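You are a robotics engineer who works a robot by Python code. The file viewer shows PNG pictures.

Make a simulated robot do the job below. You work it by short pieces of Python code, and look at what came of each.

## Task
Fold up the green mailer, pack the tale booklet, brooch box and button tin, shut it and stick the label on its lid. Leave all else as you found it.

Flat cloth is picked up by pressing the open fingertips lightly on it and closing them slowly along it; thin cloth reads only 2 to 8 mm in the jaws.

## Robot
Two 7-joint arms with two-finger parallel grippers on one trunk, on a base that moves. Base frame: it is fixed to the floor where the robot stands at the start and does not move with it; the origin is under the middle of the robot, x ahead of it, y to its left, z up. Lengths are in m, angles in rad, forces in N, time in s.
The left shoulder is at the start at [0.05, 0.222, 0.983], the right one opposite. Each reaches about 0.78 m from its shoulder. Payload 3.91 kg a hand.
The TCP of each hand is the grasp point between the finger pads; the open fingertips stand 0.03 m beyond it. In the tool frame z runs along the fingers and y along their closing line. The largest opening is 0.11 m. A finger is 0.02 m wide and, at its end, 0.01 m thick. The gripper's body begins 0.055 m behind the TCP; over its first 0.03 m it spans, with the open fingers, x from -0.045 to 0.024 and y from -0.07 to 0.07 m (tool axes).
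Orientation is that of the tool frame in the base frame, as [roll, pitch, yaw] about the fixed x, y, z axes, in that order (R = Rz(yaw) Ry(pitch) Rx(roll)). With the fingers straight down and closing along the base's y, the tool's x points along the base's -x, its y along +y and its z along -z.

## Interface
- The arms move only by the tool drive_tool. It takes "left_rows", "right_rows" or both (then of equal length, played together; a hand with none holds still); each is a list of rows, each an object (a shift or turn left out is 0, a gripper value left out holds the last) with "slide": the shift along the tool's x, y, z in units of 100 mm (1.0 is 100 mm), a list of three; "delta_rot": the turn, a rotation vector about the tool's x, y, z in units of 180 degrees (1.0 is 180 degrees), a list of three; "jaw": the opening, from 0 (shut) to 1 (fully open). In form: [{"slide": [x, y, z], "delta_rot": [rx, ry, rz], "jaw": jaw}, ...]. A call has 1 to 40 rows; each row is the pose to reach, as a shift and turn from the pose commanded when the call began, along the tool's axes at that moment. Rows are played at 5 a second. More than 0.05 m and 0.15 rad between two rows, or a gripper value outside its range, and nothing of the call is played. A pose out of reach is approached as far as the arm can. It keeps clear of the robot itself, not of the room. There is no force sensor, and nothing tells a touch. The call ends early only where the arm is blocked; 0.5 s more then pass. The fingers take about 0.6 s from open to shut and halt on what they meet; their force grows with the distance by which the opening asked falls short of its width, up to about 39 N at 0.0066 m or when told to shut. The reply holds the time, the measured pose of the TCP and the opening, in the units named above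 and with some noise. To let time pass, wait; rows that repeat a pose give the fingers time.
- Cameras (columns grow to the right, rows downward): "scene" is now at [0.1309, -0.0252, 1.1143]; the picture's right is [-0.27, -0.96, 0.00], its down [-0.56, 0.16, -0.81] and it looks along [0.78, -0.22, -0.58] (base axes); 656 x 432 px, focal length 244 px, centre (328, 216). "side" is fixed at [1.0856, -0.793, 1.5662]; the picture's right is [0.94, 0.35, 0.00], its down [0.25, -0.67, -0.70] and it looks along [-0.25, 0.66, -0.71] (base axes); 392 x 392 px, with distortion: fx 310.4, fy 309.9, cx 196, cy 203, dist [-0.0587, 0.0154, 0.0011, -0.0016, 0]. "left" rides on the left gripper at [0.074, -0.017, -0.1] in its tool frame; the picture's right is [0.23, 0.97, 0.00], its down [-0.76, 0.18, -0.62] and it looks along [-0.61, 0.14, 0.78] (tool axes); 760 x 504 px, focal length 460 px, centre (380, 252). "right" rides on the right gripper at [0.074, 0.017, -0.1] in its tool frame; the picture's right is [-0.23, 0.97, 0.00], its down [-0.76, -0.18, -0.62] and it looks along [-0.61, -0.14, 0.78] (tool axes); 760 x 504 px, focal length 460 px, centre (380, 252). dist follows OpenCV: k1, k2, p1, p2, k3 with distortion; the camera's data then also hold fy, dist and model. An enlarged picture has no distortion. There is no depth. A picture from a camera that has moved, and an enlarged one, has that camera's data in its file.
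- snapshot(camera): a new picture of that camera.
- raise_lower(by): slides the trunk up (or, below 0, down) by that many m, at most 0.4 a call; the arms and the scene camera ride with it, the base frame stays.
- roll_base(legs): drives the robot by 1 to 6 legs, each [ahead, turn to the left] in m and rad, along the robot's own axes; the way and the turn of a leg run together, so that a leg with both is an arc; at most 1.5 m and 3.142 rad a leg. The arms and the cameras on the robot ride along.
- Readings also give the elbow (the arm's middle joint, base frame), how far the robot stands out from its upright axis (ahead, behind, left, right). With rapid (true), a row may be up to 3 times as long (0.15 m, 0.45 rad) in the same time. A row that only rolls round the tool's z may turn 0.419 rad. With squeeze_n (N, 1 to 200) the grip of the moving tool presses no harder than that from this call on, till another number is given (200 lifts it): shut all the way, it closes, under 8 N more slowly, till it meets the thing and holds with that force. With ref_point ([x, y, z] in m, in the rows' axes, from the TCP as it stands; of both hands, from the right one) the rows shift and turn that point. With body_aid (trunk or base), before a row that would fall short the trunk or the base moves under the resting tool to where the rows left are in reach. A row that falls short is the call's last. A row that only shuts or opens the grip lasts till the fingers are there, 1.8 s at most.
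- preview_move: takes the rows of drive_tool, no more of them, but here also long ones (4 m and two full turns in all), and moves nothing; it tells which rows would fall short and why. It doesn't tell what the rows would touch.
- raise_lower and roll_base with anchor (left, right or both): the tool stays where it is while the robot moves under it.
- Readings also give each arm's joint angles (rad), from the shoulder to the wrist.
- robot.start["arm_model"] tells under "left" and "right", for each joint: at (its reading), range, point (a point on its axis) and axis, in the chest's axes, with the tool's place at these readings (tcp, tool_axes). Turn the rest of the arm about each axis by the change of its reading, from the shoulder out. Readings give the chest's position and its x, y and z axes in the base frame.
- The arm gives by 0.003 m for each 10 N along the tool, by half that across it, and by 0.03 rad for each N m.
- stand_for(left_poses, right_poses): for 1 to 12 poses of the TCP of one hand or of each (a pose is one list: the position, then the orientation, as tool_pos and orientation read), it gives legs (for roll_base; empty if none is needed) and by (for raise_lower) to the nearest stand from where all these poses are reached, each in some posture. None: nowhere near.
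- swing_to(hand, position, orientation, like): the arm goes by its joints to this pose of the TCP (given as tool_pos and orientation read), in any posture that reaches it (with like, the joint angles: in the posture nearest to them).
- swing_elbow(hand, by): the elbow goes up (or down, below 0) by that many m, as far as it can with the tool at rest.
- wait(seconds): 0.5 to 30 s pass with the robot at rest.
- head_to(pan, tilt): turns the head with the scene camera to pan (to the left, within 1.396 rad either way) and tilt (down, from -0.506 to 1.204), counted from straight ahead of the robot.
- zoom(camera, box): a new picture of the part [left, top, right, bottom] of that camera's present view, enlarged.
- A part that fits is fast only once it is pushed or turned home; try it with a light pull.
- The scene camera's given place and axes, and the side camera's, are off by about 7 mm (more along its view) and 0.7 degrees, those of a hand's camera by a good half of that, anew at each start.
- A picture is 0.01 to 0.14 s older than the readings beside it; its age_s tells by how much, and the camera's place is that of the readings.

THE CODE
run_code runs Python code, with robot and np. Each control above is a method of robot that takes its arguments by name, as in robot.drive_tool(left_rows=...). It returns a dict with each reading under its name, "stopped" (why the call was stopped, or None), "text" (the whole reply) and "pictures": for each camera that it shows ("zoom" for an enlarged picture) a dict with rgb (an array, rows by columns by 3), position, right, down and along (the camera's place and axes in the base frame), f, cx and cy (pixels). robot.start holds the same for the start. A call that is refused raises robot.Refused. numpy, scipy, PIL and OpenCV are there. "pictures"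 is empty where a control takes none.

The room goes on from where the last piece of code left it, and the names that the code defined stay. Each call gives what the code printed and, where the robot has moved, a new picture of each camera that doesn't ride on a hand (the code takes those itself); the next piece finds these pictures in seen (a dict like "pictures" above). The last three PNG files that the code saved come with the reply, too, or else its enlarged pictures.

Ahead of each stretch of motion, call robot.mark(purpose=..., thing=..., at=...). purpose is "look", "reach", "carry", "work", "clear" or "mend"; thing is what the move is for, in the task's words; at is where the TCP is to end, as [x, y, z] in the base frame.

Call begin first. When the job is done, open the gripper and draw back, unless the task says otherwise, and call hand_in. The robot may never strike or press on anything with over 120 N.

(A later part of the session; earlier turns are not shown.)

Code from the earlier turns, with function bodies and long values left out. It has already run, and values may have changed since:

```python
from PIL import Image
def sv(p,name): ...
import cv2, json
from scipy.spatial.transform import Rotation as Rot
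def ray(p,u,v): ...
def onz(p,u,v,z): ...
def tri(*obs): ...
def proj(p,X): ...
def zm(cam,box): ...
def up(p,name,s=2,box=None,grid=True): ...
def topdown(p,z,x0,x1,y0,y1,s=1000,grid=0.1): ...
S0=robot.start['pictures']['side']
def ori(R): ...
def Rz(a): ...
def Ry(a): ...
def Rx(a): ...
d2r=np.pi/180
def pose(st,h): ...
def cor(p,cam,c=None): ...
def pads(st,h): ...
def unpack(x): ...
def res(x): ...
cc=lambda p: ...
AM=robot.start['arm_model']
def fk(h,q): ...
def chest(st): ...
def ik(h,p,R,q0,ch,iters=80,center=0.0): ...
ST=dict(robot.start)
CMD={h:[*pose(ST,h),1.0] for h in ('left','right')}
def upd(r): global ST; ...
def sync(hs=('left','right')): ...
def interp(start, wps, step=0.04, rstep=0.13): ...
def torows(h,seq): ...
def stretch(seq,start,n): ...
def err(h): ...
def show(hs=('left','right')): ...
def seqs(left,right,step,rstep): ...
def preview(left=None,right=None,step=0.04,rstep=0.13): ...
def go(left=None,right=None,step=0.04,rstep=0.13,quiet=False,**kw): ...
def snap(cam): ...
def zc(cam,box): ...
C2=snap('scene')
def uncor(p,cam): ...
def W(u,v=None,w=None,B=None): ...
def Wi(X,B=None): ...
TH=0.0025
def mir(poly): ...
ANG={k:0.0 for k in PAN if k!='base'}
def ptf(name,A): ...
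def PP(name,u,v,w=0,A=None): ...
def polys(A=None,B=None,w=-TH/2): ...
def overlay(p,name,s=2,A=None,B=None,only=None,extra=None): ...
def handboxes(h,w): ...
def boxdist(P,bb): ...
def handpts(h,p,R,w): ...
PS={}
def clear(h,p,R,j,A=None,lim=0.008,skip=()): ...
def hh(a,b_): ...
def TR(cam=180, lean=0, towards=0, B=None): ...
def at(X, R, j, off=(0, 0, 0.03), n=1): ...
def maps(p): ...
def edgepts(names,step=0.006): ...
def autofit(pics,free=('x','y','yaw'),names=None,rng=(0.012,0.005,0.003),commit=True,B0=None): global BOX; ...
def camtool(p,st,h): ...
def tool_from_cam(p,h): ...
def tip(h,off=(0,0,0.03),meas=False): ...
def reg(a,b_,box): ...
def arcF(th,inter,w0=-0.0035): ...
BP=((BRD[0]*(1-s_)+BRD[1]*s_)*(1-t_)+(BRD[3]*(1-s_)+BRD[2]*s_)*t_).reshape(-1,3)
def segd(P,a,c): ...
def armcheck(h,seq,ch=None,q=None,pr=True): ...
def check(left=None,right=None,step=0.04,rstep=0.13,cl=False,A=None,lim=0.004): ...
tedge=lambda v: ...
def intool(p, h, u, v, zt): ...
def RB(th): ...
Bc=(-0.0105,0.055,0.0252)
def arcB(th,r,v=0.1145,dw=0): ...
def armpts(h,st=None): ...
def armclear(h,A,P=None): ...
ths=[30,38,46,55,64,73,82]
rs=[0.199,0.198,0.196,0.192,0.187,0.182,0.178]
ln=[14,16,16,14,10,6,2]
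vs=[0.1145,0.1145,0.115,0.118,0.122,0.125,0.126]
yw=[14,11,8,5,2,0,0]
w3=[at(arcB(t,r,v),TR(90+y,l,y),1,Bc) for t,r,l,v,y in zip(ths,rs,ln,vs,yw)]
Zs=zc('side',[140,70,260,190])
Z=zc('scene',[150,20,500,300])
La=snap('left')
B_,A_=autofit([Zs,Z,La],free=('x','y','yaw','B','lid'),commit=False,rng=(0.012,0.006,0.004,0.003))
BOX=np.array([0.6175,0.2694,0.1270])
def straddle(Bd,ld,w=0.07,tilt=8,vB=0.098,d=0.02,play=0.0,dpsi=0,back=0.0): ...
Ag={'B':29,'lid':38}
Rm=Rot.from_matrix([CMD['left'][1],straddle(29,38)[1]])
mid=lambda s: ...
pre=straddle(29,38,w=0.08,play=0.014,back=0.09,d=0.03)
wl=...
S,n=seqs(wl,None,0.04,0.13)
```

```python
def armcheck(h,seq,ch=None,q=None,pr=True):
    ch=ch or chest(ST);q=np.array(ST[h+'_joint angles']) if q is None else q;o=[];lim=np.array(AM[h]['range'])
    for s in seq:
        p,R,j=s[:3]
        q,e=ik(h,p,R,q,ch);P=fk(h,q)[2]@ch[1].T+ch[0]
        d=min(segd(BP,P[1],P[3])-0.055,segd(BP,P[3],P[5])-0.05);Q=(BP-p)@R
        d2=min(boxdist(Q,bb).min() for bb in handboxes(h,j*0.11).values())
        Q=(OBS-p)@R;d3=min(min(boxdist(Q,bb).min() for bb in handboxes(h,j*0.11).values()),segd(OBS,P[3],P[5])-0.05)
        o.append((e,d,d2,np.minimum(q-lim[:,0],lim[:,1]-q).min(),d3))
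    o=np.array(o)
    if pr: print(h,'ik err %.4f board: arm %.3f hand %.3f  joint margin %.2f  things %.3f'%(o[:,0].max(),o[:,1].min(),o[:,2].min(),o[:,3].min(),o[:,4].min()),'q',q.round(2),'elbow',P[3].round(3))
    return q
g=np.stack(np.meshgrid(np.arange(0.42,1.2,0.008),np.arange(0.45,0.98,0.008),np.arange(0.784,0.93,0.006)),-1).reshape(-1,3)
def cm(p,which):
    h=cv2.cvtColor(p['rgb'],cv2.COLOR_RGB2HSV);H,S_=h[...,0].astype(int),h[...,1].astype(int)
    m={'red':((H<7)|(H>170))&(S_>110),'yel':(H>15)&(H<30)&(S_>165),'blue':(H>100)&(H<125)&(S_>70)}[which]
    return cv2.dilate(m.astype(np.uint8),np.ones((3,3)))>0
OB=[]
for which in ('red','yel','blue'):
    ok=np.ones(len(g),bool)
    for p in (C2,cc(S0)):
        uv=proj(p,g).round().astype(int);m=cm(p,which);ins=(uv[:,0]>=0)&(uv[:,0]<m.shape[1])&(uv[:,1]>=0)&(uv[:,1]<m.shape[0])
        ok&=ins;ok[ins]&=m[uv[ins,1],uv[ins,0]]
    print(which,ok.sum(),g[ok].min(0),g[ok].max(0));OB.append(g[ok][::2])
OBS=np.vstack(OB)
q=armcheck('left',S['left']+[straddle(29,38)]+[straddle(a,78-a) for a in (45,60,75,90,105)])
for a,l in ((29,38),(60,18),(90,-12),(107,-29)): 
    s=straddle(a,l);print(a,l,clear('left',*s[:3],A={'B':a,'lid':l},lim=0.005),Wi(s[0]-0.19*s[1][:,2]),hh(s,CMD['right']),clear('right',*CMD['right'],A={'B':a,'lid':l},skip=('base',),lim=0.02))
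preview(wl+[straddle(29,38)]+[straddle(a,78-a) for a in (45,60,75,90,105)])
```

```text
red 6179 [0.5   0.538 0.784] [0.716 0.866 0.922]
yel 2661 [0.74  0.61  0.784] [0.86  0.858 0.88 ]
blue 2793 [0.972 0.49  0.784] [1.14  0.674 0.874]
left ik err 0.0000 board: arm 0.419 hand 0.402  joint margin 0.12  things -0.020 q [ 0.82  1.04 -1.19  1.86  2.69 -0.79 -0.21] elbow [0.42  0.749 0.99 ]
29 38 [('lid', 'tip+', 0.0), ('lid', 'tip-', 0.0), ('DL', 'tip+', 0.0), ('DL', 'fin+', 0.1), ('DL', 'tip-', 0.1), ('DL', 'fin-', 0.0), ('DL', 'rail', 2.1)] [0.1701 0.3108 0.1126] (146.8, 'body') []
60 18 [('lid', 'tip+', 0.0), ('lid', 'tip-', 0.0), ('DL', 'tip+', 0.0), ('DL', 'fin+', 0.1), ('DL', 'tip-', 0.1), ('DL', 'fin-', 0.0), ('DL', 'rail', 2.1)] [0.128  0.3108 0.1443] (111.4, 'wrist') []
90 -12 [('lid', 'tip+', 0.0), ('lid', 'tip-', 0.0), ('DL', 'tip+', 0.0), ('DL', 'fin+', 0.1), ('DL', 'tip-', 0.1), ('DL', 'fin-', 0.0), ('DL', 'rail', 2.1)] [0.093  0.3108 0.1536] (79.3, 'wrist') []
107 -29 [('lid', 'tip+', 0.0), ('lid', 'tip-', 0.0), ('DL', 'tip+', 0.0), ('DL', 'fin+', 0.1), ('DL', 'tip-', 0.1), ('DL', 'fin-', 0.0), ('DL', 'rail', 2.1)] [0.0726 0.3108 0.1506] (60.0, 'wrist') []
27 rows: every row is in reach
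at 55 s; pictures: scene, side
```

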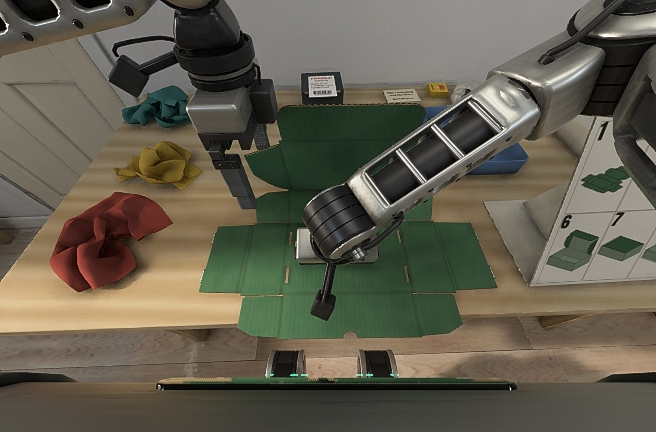

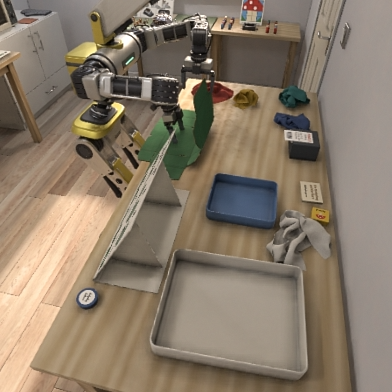

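```python
wl=[at(W(0.15,0.130,0.170),TR(90,2,0),1,Bc,n=2),at(W(0.20,0.15,0.15),mid(0.1),1,Bc,n=2),at(W(0.215,0.185,0.125),mid(0.45),1,Bc)]
robot.mark(purpose='reach',thing='green mailer lid',at=straddle(29,38)[0].tolist())
go(left=wl)
Zs=zc('side',[150,70,270,190]);Z=zc('scene',[150,40,500,300]);La=snap('left')
ANG.update(B=29,lid=38)
overlay(Zs,'a.png');overlay(Z,'b.png');overlay(La,'c.png',1)
```

```text
left pos [0.7733 0.4766 0.9568] err mm [ 1.9  0.  -0.9] deg [-0.1  0.1 -0.1] w 0.1099 q [ 1.46  0.63 -1.36  1.13  2.15 -1.7  -0.39] elbow [0.552 0.675 1.076]
at 57 s; pictures: scene, side, a.png, b.png, c.png
```

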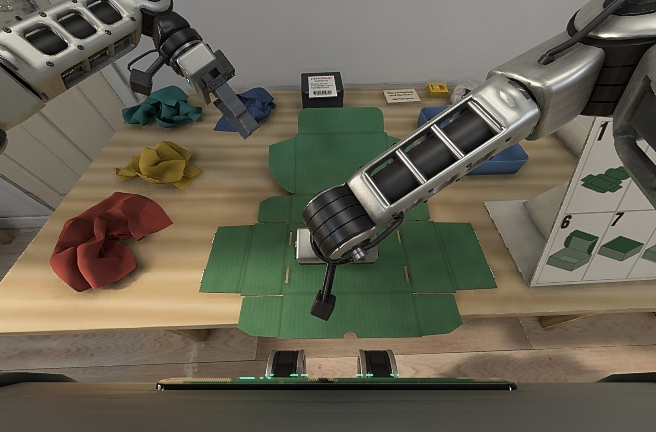

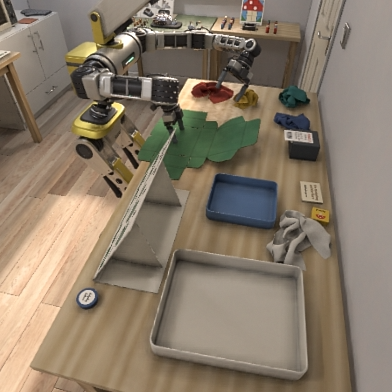

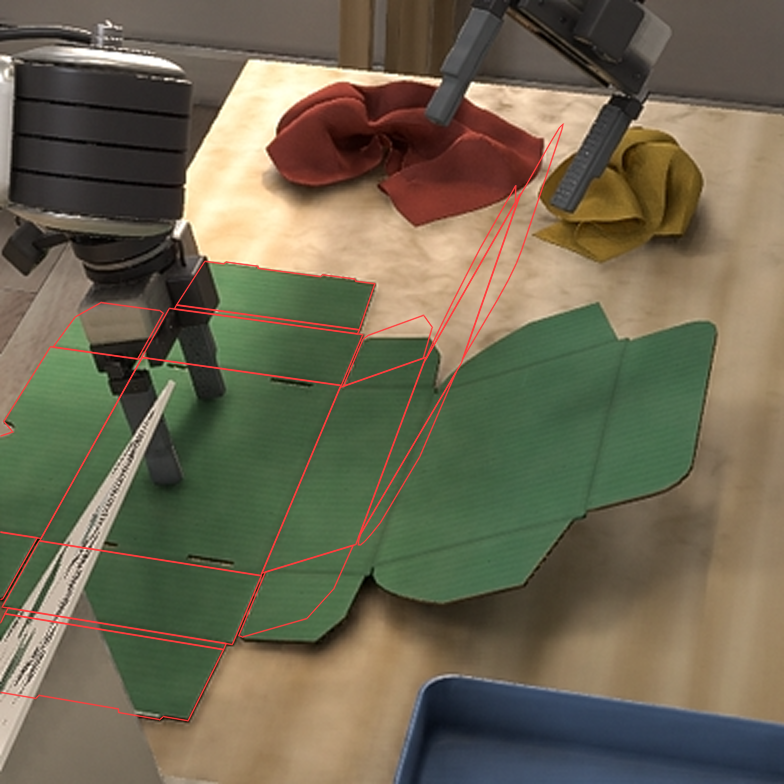

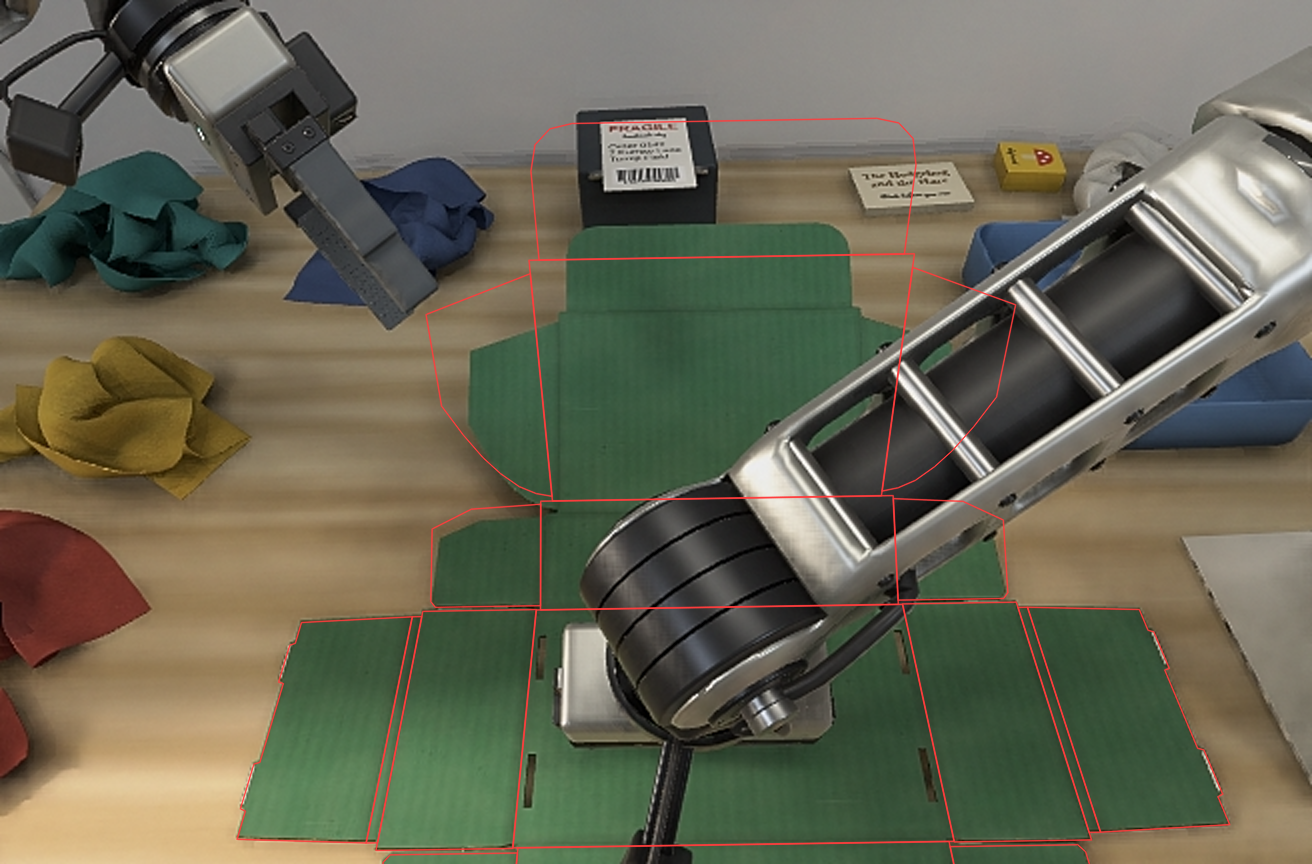

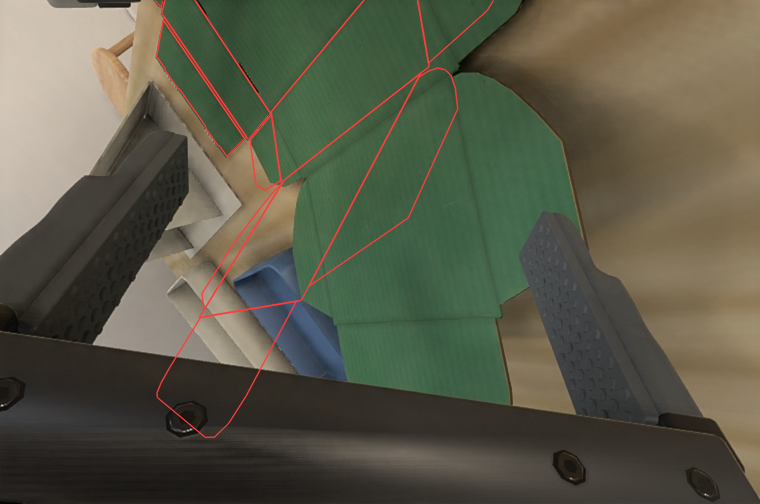

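```python
ANG.update(B=11,lid=15)
B_,A_=autofit([Zs,Z,La],free=('x','y','yaw','B','lid'),commit=False,rng=(0.012,0.006,0.004,0.003))
ANG.update(A_)
B_,A_=autofit([Zs,Z,La],free=('x','y','yaw','B','lid','tuck','DL','DR','eBL','eBR'),commit=False,rng=(0.004,0.003))
overlay(Zs,'a.png',A=A_,B=B_)
Zh=zc('side',[190,135,230,180]);up(Zh,'b.png')
```

```text
n [198, 176, 107] med mm 0.61 B [0.6175 0.2695 0.1267] deg 7.26 {'B': np.float64(8.6), 'lid': np.float64(17.9)}
n [198, 175, 107] med mm 0.39 B [0.6177 0.2698 0.1262] deg 7.23 {'B': np.float64(8.1), 'lid': np.float64(18.2), 'tuck': np.float64(0.8), 'DL': np.float64(0.7), 'DR': np.float64(2.1), 'eBL': np.float64(-1.7), 'eBR': np.float64(0.3)}
at 57 s; pictures: a.png, b.png
```

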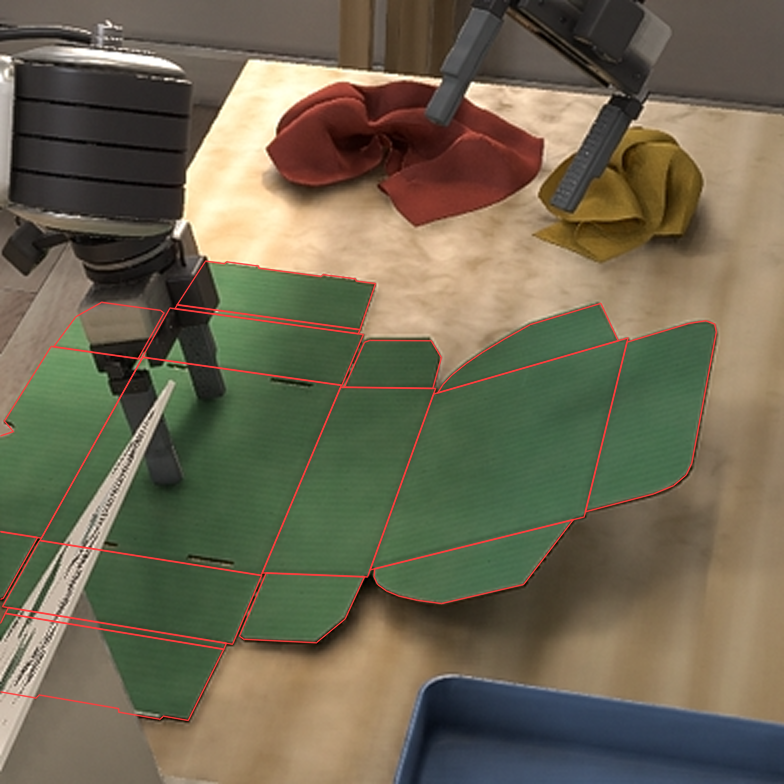

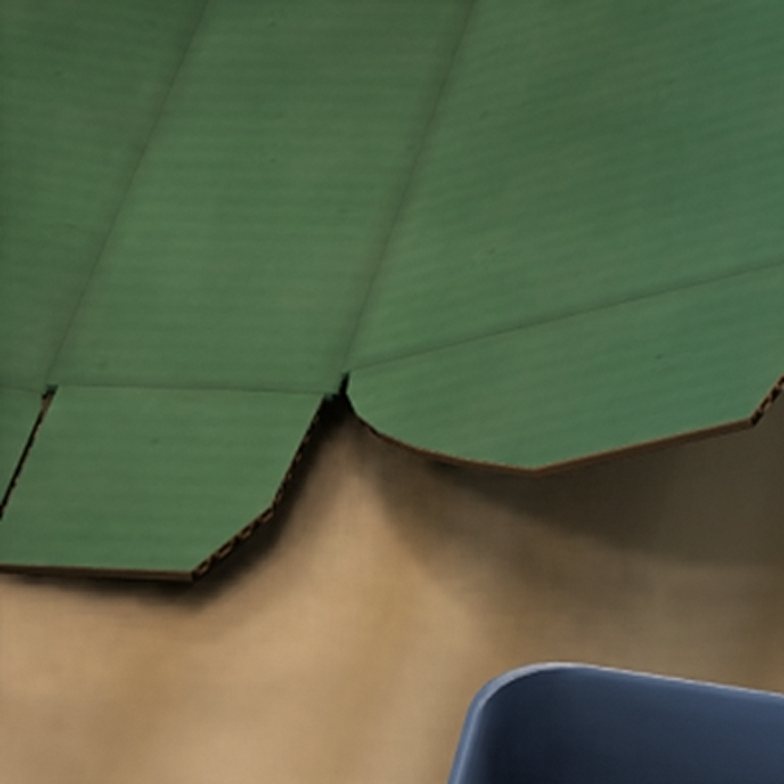

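```python
ANG.update(B=8.3,lid=18,tuck=0,DL=0,DR=0,eBL=0,eBR=0)
def straddle(Bd,ld,w=0.07,tilt=8,vB=0.097,d=0.02,play=0.0,dpsi=0,back=0.0,dip=0,n=1):
    A={'B':Bd,'lid':ld};lam=(Bd+ld)*d2r;e=np.array([np.cos(lam),0,np.sin(lam)]);nb=np.array([np.sin(lam),0,-np.cos(lam)]);v=np.array([0,1.,0])
    L=np.hypot(w,0.021);psi=np.arctan2(0.021,w)+np.arcsin(TH/L)+dpsi*d2r
    t=tilt*d2r;z=-v*np.cos(t)-e*np.sin(t);up_=e*np.cos(t)-v*np.sin(t)
    y=-(up_*np.cos(psi)-nb*np.sin(psi));x=np.cross(y,z);Rb=Rot.from_rotvec(e*dip*d2r).as_matrix()@np.stack([x,y,z],1)
    X=PP('lid',0.145+d,vB,-TH-play,A)+v*back
    return at(W(X),Rz(BOX[2])@Rb,w/0.11,(0.0105,w/2,0.03),n)
P=[(dict(Bd=8.3,ld=18,d=0.075,play=0.005,dpsi=22,back=0.08,dip=12,w=0.08)),
   dict(Bd=10,ld=19,d=0.075,play=0.005,dpsi=22,back=0.035,dip=12,w=0.08),
   dict(Bd=14,ld=21,d=0.06,play=0.002,dpsi=20,dip=10,w=0.08,tilt=5),
   dict(Bd=24,ld=23,d=0.04,dpsi=14,dip=6,w=0.08,tilt=6),
   dict(Bd=36,ld=22,d=0.024,dpsi=10,dip=2,w=0.075,tilt=7),
   dict(Bd=50,ld=21,d=0.02,dpsi=7,w=0.07,tilt=7),dict(Bd=63,ld=21,d=0.02,dpsi=5,w=0.07,tilt=7),dict(Bd=76,ld=21,d=0.02,dpsi=3,w=0.07,tilt=7)]
wl=[straddle(**k) for k in P]
for k,s in zip(P,wl):
    print(k['Bd'],'low %.3f'%(Wi(handpts('left',s[0],s[1],s[2]*0.11))[:,2].min()+TH),'wrist',Wi(s[0]-0.19*s[1][:,2]).round(3),[c for c in clear('left',*s[:3],A={'B':k['Bd'],'lid':k['ld']},lim=0.004)])
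check(wl)
S,n=seqs(wl[:1],None,0.04,0.13)
for s in S['left']: print(clear('left',*s),round(Wi(handpts('left',s[0],s[1],s[2]*0.11))[:,2].min(),3))
```

```text
8.3 low 0.021 wrist [0.249 0.381 0.121] []
10 low 0.027 wrist [0.243 0.336 0.128] [('DL', 'tip+', -0.0), ('DL', 'fin+', -1.5)]
14 low 0.033 wrist [0.211 0.307 0.123] [('lid', 'tip+', 0.6), ('DL', 'tip+', -0.8), ('DL', 'fin+', -7.2)]
24 low 0.041 wrist [0.185 0.309 0.124] [('lid', 'tip+', -0.9), ('DL', 'tip+', -1.2), ('DL', 'fin+', -4.4)]
36 low 0.045 wrist [0.167 0.31  0.123] [('lid', 'tip+', -0.3), ('DL', 'tip+', -0.0), ('DL', 'fin+', -1.1), ('DL', 'rail', 3.9)]
50 low 0.055 wrist [0.143 0.311 0.132] [('lid', 'tip+', 0.0), ('DL', 'tip+', 0.1), ('DL', 'fin+', 0.0), ('DL', 'rail', 2.7)]
63 low 0.063 wrist [0.112 0.311 0.144] [('lid', 'tip+', 0.0), ('DL', 'tip+', 0.1), ('DL', 'fin+', 0.0), ('DL', 'rail', 2.7)]
76 low 0.067 wrist [0.08  0.311 0.149] [('lid', 'tip+', 0.0), ('lid', 'tip-', 3.8), ('DL', 'tip+', 0.1), ('DL', 'fin+', 0.0), ('DL', 'tip-', 3.9), ('DL', 'fin-', 3.8), ('DL', 'rail', 2.7)]
left ik err 0.0001 board: arm 0.577 hand 0.403  joint margin 0.23  things -0.021 q [ 0.67  0.98 -0.98  1.84  2.55 -0.81 -0.49] elbow [0.413 0.739 0.963]
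hand-hand (60.6, 'wrist')
23 rows: every row is in reach
[] 0.099
[] 0.089
[] 0.08
[] 0.071
[] 0.063
[] 0.055
[] 0.047
[] 0.039
[] 0.032
[] 0.025
[] 0.018
at 57 s; pictures: scene, side
```

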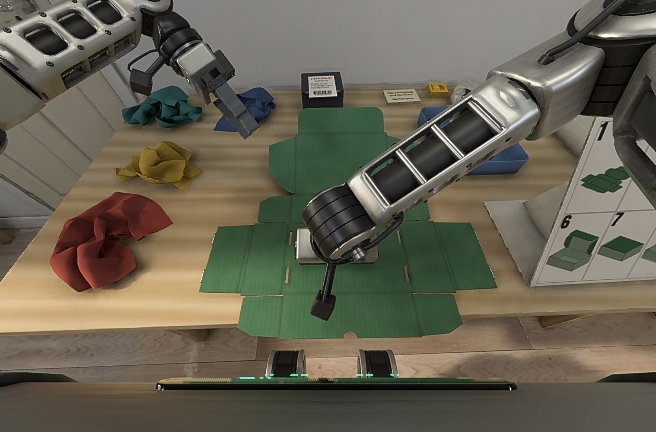

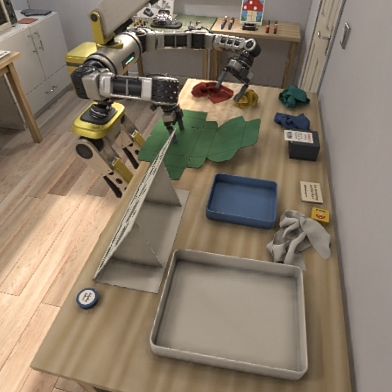

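```python
P[0].update(dip=16,play=0.007);P[1].update(dip=14,play=0.006);wl=[straddle(**k) for k in P]
robot.mark(purpose='reach',thing='green mailer lid',at=wl[2][0].tolist())
go(left=wl[:1])
La=snap('left');overlay(La,'a.png');Zs=zc('side',[160,70,290,200]);overlay(Zs,'b.png')
```

```text
left pos [0.8337 0.4948 0.8572] err mm [0.5 0.4 0.7] deg [ 0.2 -0.2 -0.3] w 0.0796 q [ 1.06  0.59 -1.13  0.78  2.46 -1.37  0.31] elbow [0.534 0.667 0.983]
at 60 s; pictures: scene, side, a.png, b.png
```

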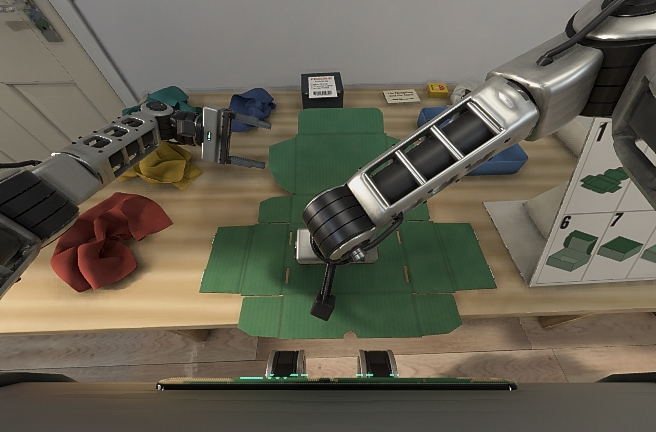

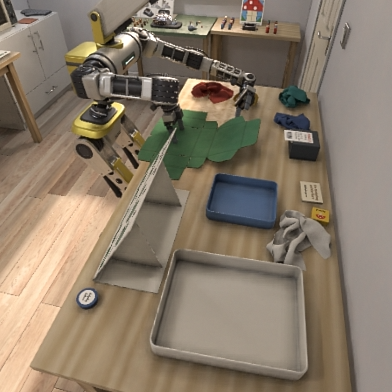

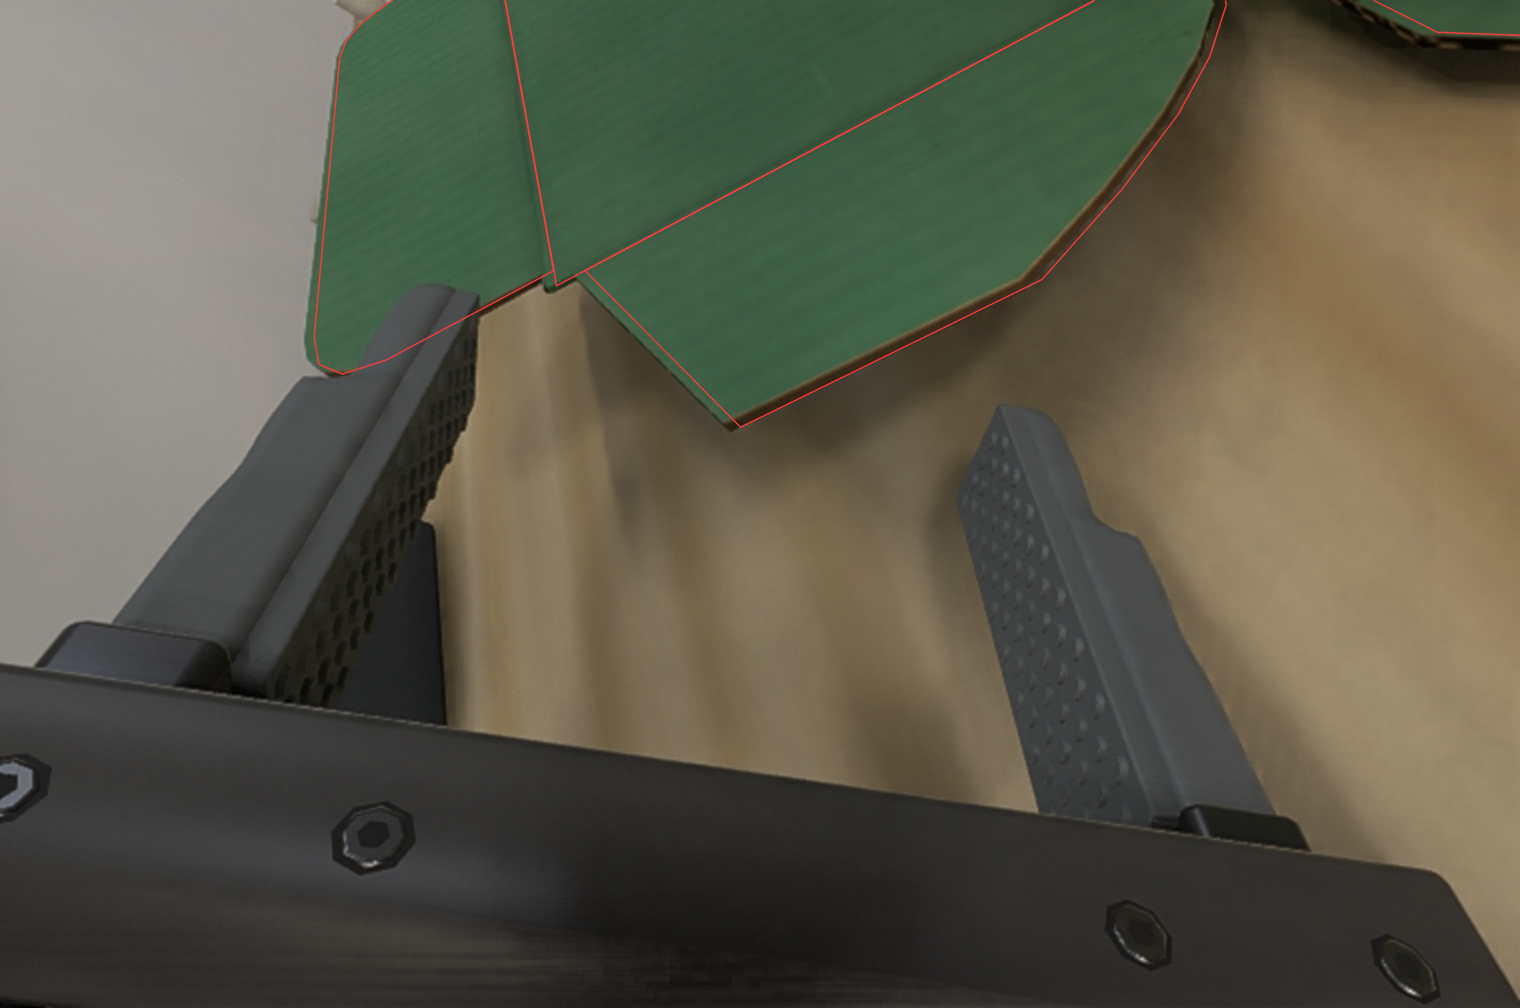

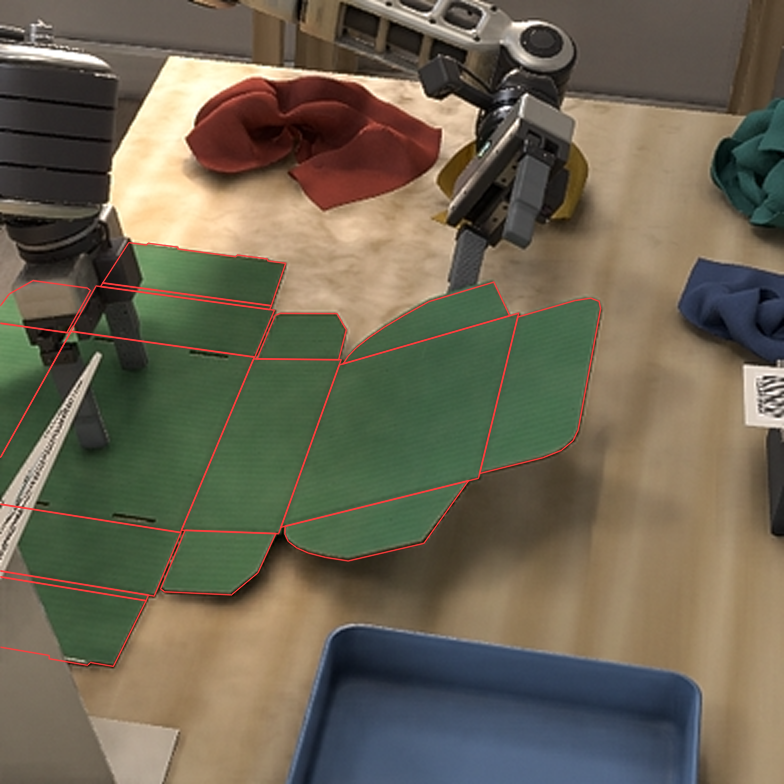

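```python
robot.mark(purpose='work',thing='green mailer back wall',at=wl[6][0].tolist())
go(left=wl[1:7]);show(['right'])
def look(free=('x','y','yaw','B','lid'),sb=[140,70,270,200],cb=[150,40,500,340],hands=('left',),commit=True,rng=(0.012,0.006,0.004,0.003),names=None):
    global Zs,Z,HP
    Zs=zc('side',sb);Z=zc('scene',cb);HP={h:snap(h) for h in hands}
    B_,A_=autofit([Zs,Z]+list(HP.values()),free=free,commit=commit,rng=rng,names=names) if free else (BOX,ANG)
    overlay(Zs,'a.png',A=A_,B=B_);overlay(Z,'b.png',A=A_,B=B_)
    ims=[]
    for h in hands: overlay(HP[h],'t.png',1 if len(hands)>1 else 2,A=A_,B=B_);ims.append(np.array(Image.open('t.png')))
    import os
    if ims: os.remove('t.png');Image.fromarray(np.hstack(ims)).save('c.png')
ANG.update(B=60,lid=23);look()
```

```text
left pos [0.7116 0.4059 0.9056] err mm [0.6 1.2 1.8] deg [ 0.  -1.  -0.1] w 0.0697 q [ 0.61  0.84 -0.81  1.68  2.4  -0.98 -0.23] elbow [0.43  0.711 0.933]
right pos [0.5961 0.2881 0.8141] err mm [-2.8  1.4  9.9] deg [ 0.1 -0.3  0.4] w 0.0989 q [ 1.66  0.16 -2.03  2.16 -2.    1.28 -1.05] elbow [0.67  0.05  1.116]
n [227, 171, 26] med mm 0.82 B [0.6186 0.2699 0.1235] deg 7.08 {'B': np.float64(59.7), 'lid': np.float64(30.2)}
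at 62 s; pictures: scene, side, a.png, b.png, c.png
```

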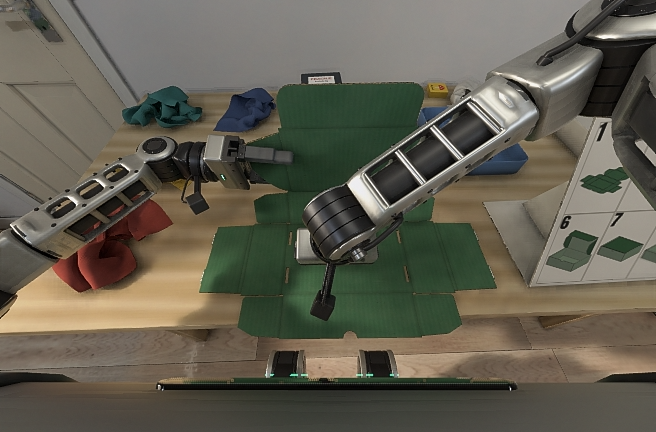

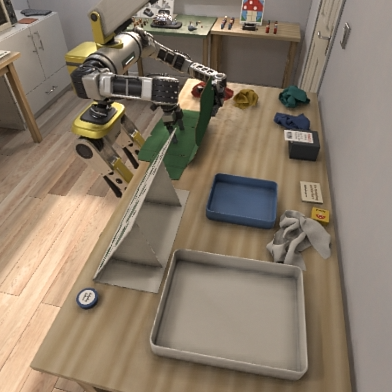

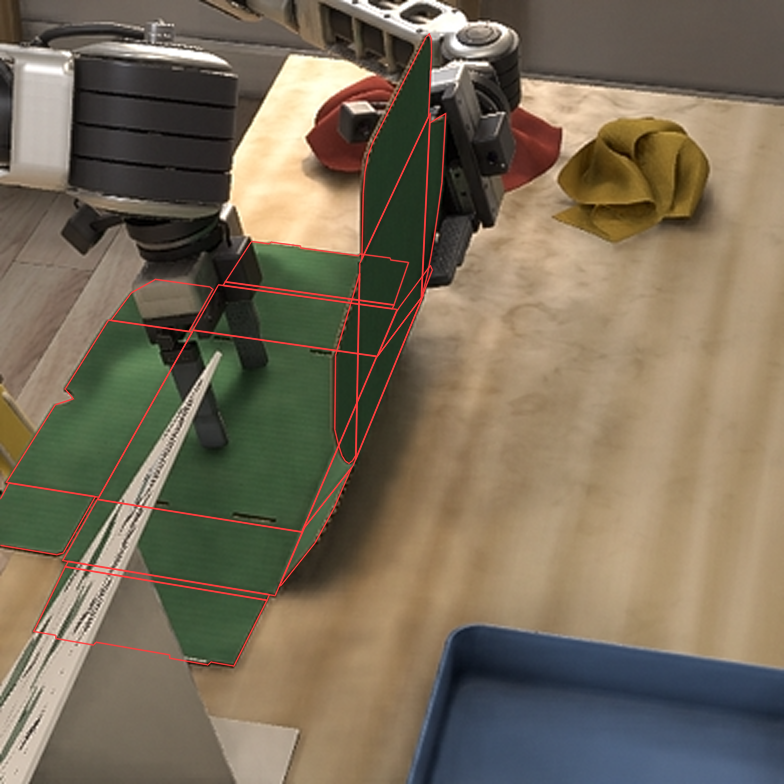

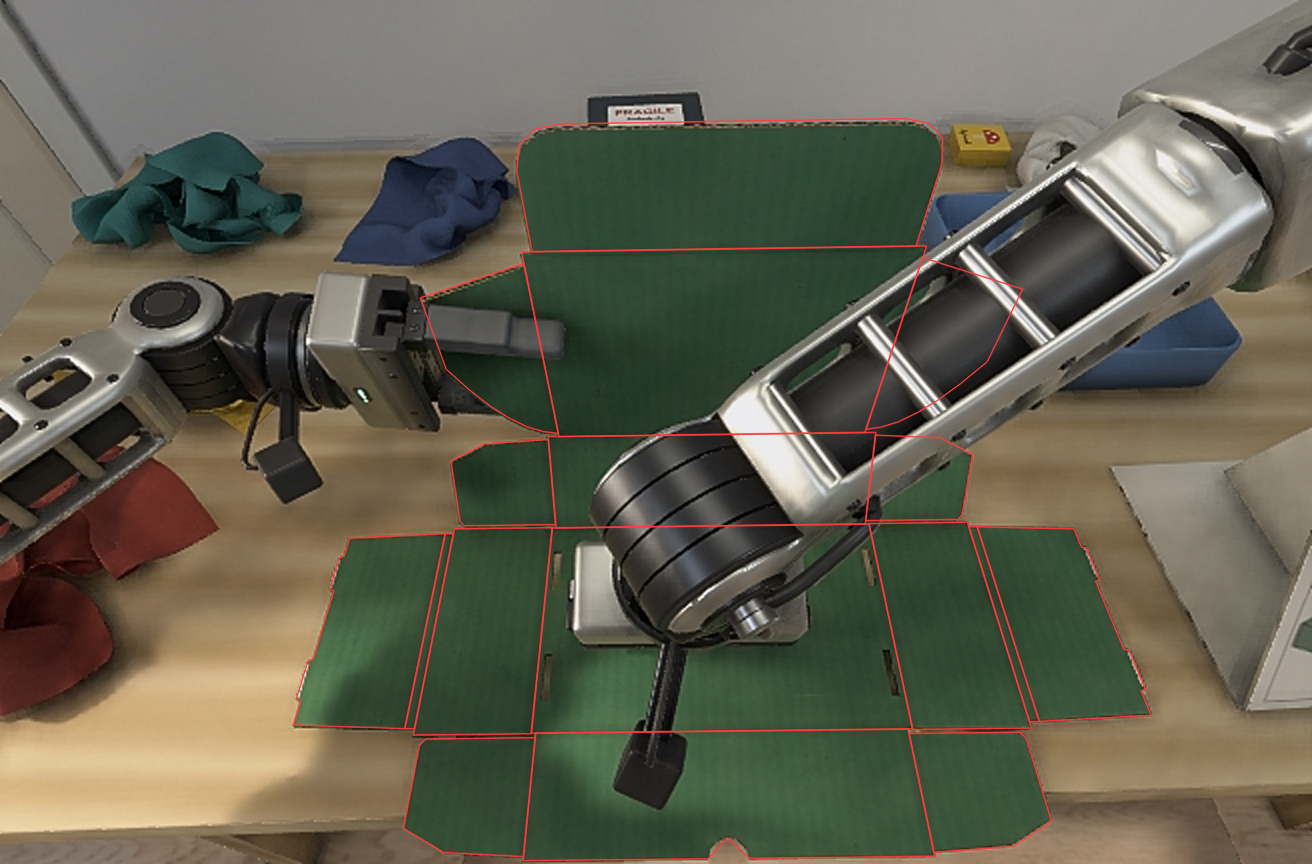

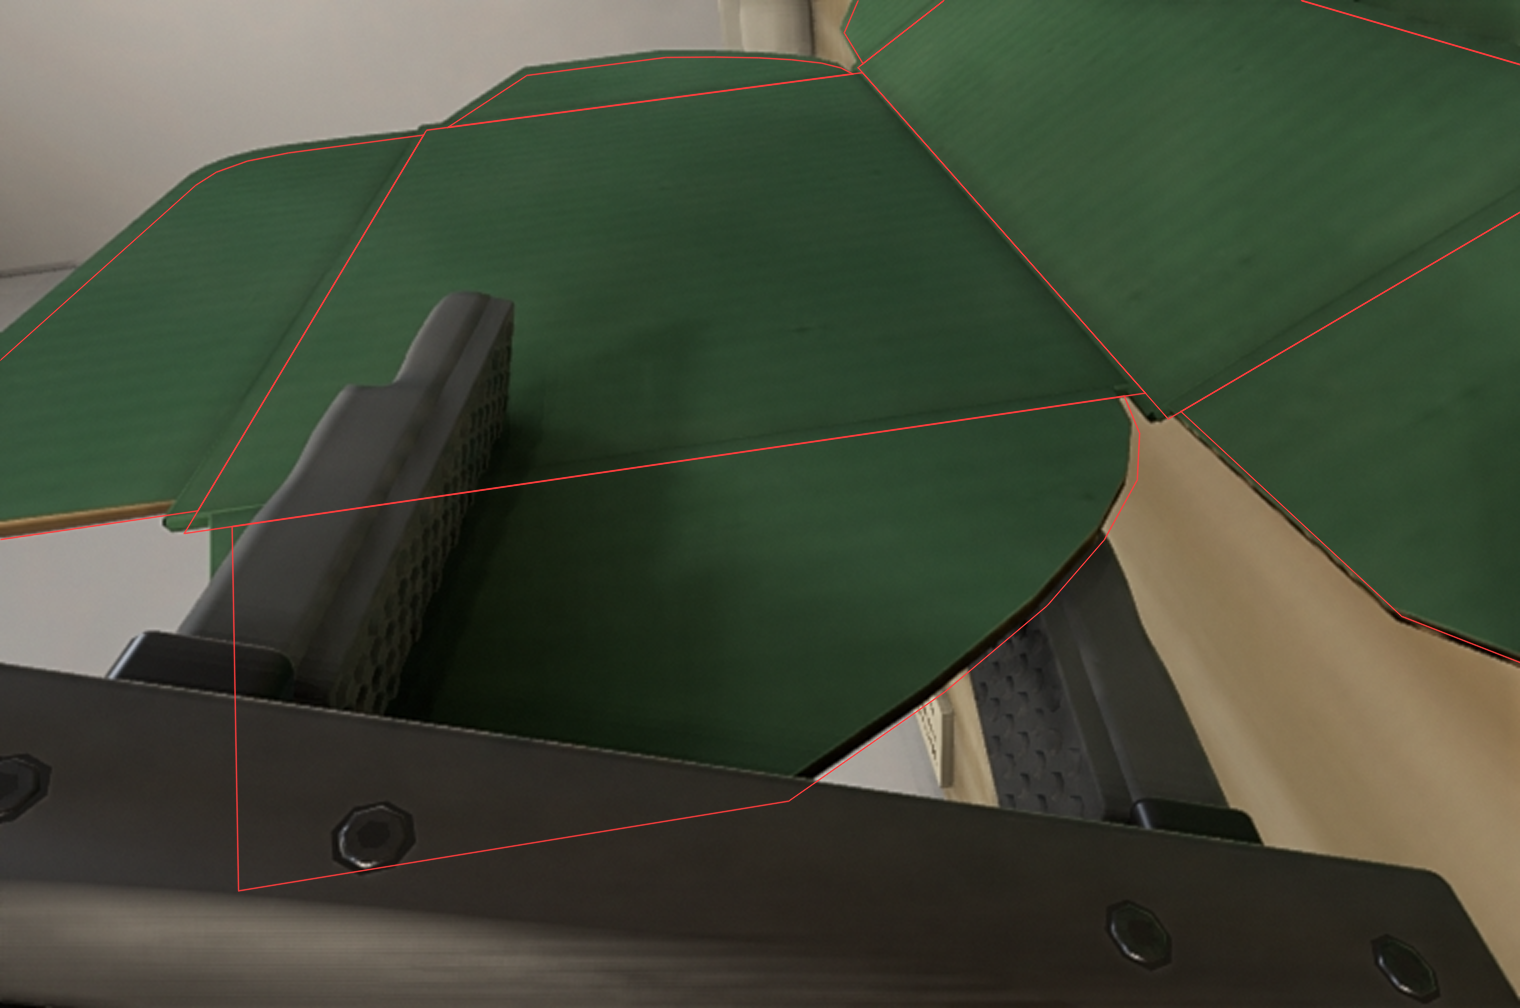

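```python
BOX=np.array([0.6177,0.2697,0.1255])
wl=[straddle(a,l,tilt=7,dpsi=dp) for a,l,dp in ((75,11,2),(90,-5,0),(104,-20,0))]
check(wl)
robot.mark(purpose='work',thing='green mailer back wall',at=wl[-1][0].tolist())
go(left=wl);show(['right'])
ANG.update(B=101,lid=-15);look()
```

```text
left ik err 0.0000 board: arm 0.577 hand 0.402  joint margin 0.43  things -0.026 q [ 0.52  0.95 -0.81  1.88  2.44 -0.87 -0.14] elbow [0.396 0.732 0.947]
hand-hand (55.3, 'wrist')
3 rows: every row is in reach
left pos [0.6659 0.3994 0.9115] err mm [-0.3  0.3  2.3] deg [-0.3 -1.4 -0. ] w 0.0698 q [ 0.53  0.97 -0.82  1.89  2.46 -0.86 -0.16] elbow [0.397 0.735 0.948]
right pos [0.5961 0.2881 0.8141] err mm [-2.8  1.4  9.9] deg [ 0.1 -0.3  0.4] w 0.0989 q [ 1.67  0.16 -2.02  2.17 -1.99  1.28 -1.05] elbow [0.671 0.051 1.118]
n [242, 169, 34] med mm 0.83 B [0.6171 0.2695 0.1264] deg 7.24 {'B': np.float64(101.1), 'lid': np.float64(-15.4)}
at 63 s; pictures: scene, side, a.png, b.png, c.png
```

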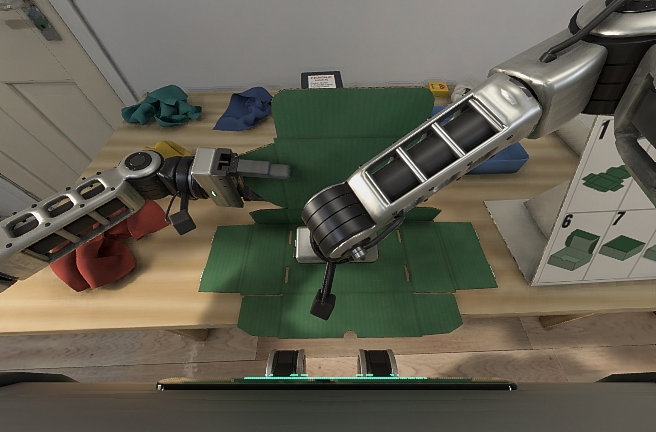

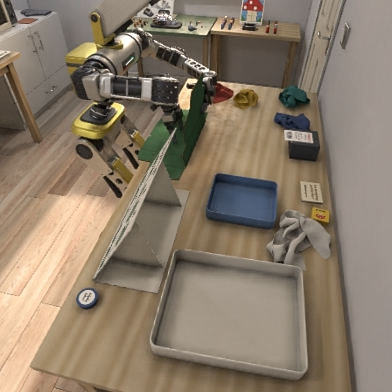

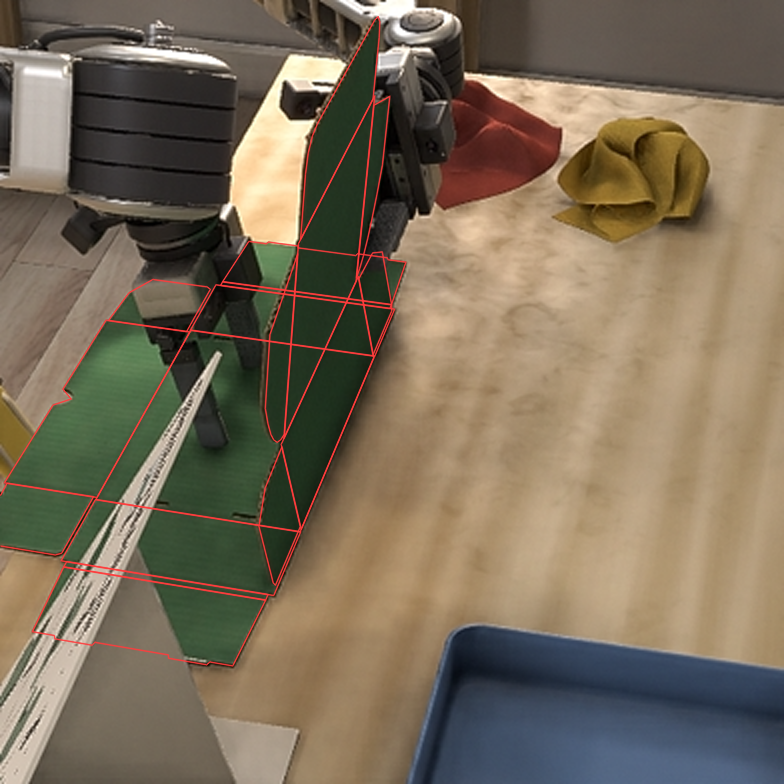

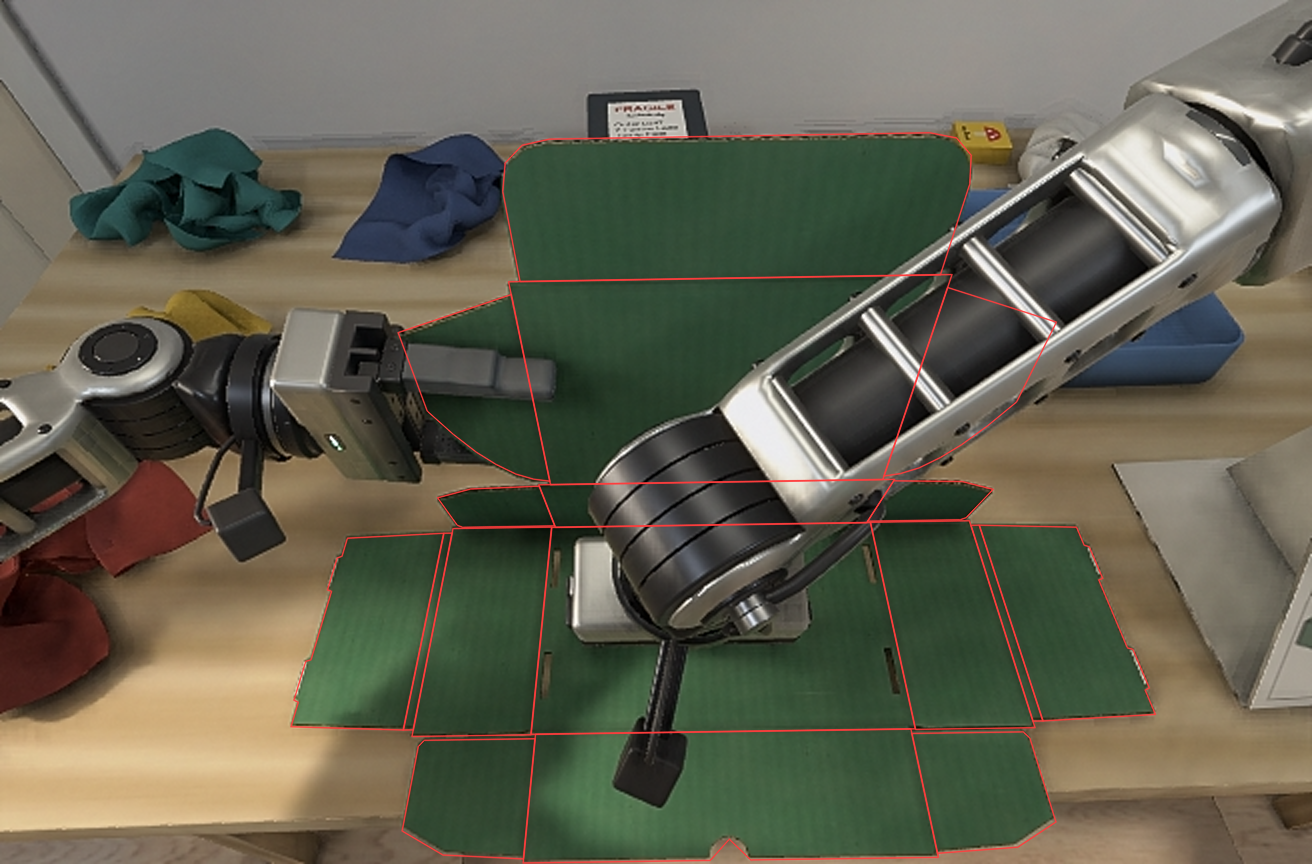

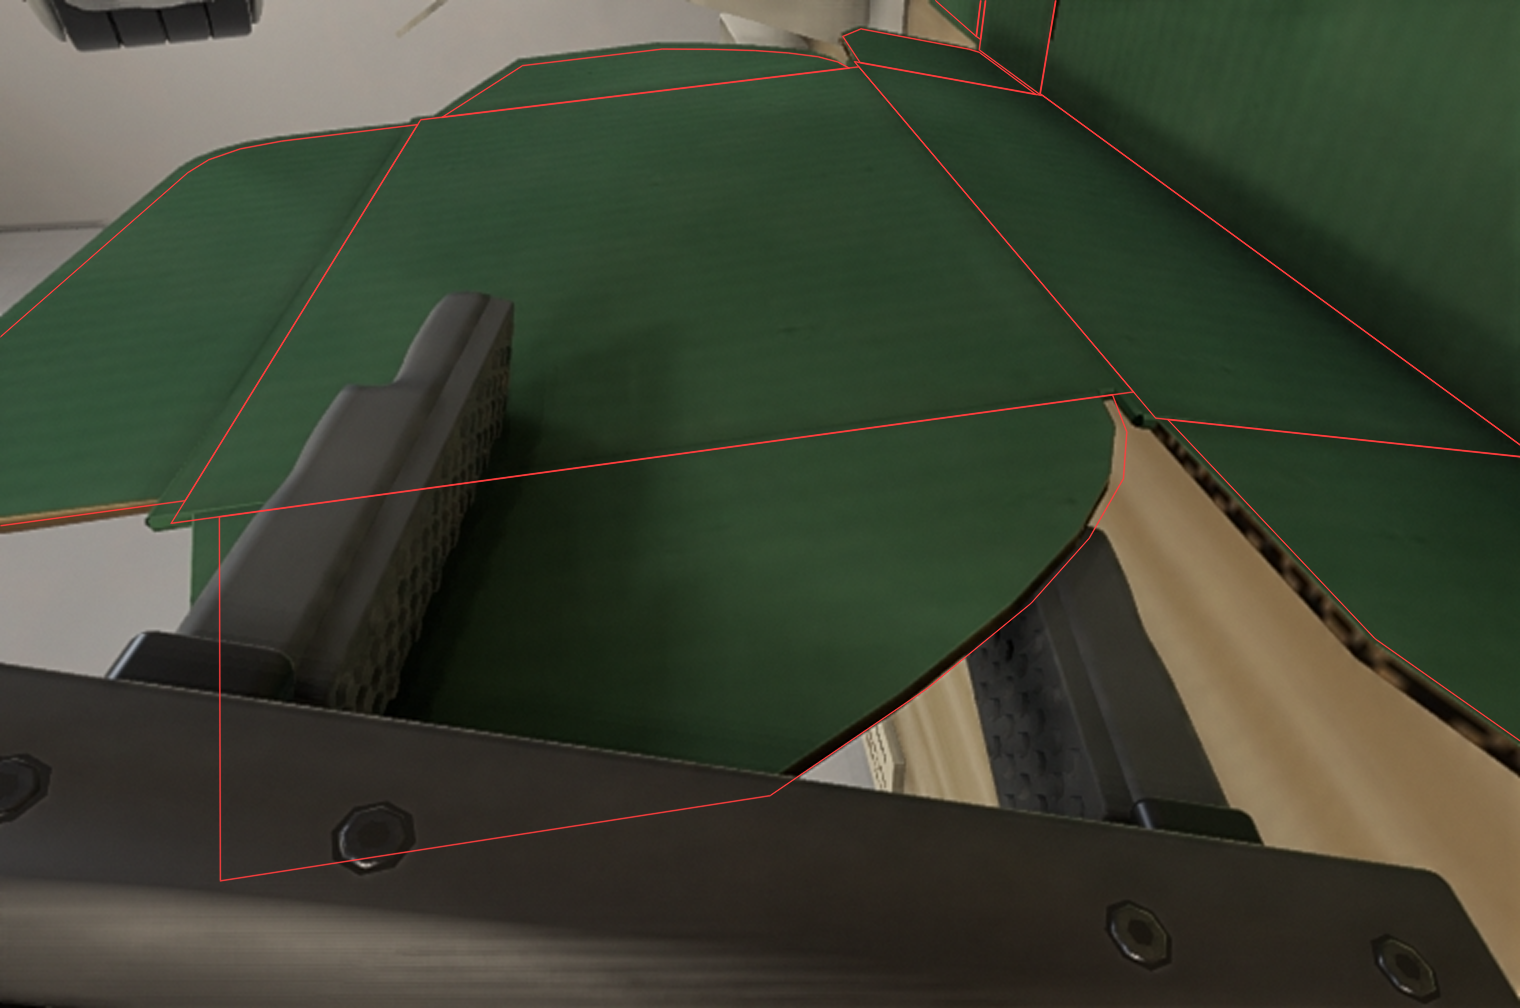

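```python
wl=[straddle(a,l,tilt=7,dpsi=0) for a,l in ((116,-35),(128,-51))]
check(wl);print(clear('right',*CMD['right'],A={'B':128,'lid':-50},skip=('base',),lim=0.02),clear('left',*wl[-1][:3],A={'B':128,'lid':-51},lim=0.006))
robot.mark(purpose='work',thing='green mailer back wall',at=wl[-1][0].tolist())
go(left=wl);show(['right'])
ANG.update(B=125,lid=-46);look()
```

```text
left ik err 0.0002 board: arm 0.577 hand 0.402  joint margin 0.38  things -0.042 q [ 0.49  1.   -0.86  1.93  2.48 -0.84 -0.08] elbow [0.387 0.74  0.948]
hand-hand (40.1, 'wrist')
2 rows: every row is in reach
[] [('lid', 'tip+', 0.0), ('lid', 'tip-', 0.1), ('DL', 'tip+', 0.1), ('DL', 'fin+', 0.0), ('DL', 'tip-', 0.2), ('DL', 'fin-', 0.0), ('DL', 'rail', 2.7)]
left pos [0.6447 0.3977 0.8976] err mm [-2.   1.2  2.3] deg [-0.  -1.3  0.1] w 0.0698 q [ 0.48  1.   -0.84  1.93  2.48 -0.84 -0.1 ] elbow [0.388 0.739 0.949]
right pos [0.596  0.2881 0.8141] err mm [-2.9  1.4  9.9] deg [ 0.1 -0.3  0.4] w 0.0989 q [ 1.67  0.16 -2.02  2.17 -2.    1.28 -1.05] elbow [0.671 0.051 1.118]
n [240, 162, 31] med mm 1.03 B [0.6169 0.2695 0.127 ] deg 7.28 {'B': np.float64(126.1), 'lid': np.float64(-47.2)}
at 64 s; pictures: scene, side, a.png, b.png, c.png
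```

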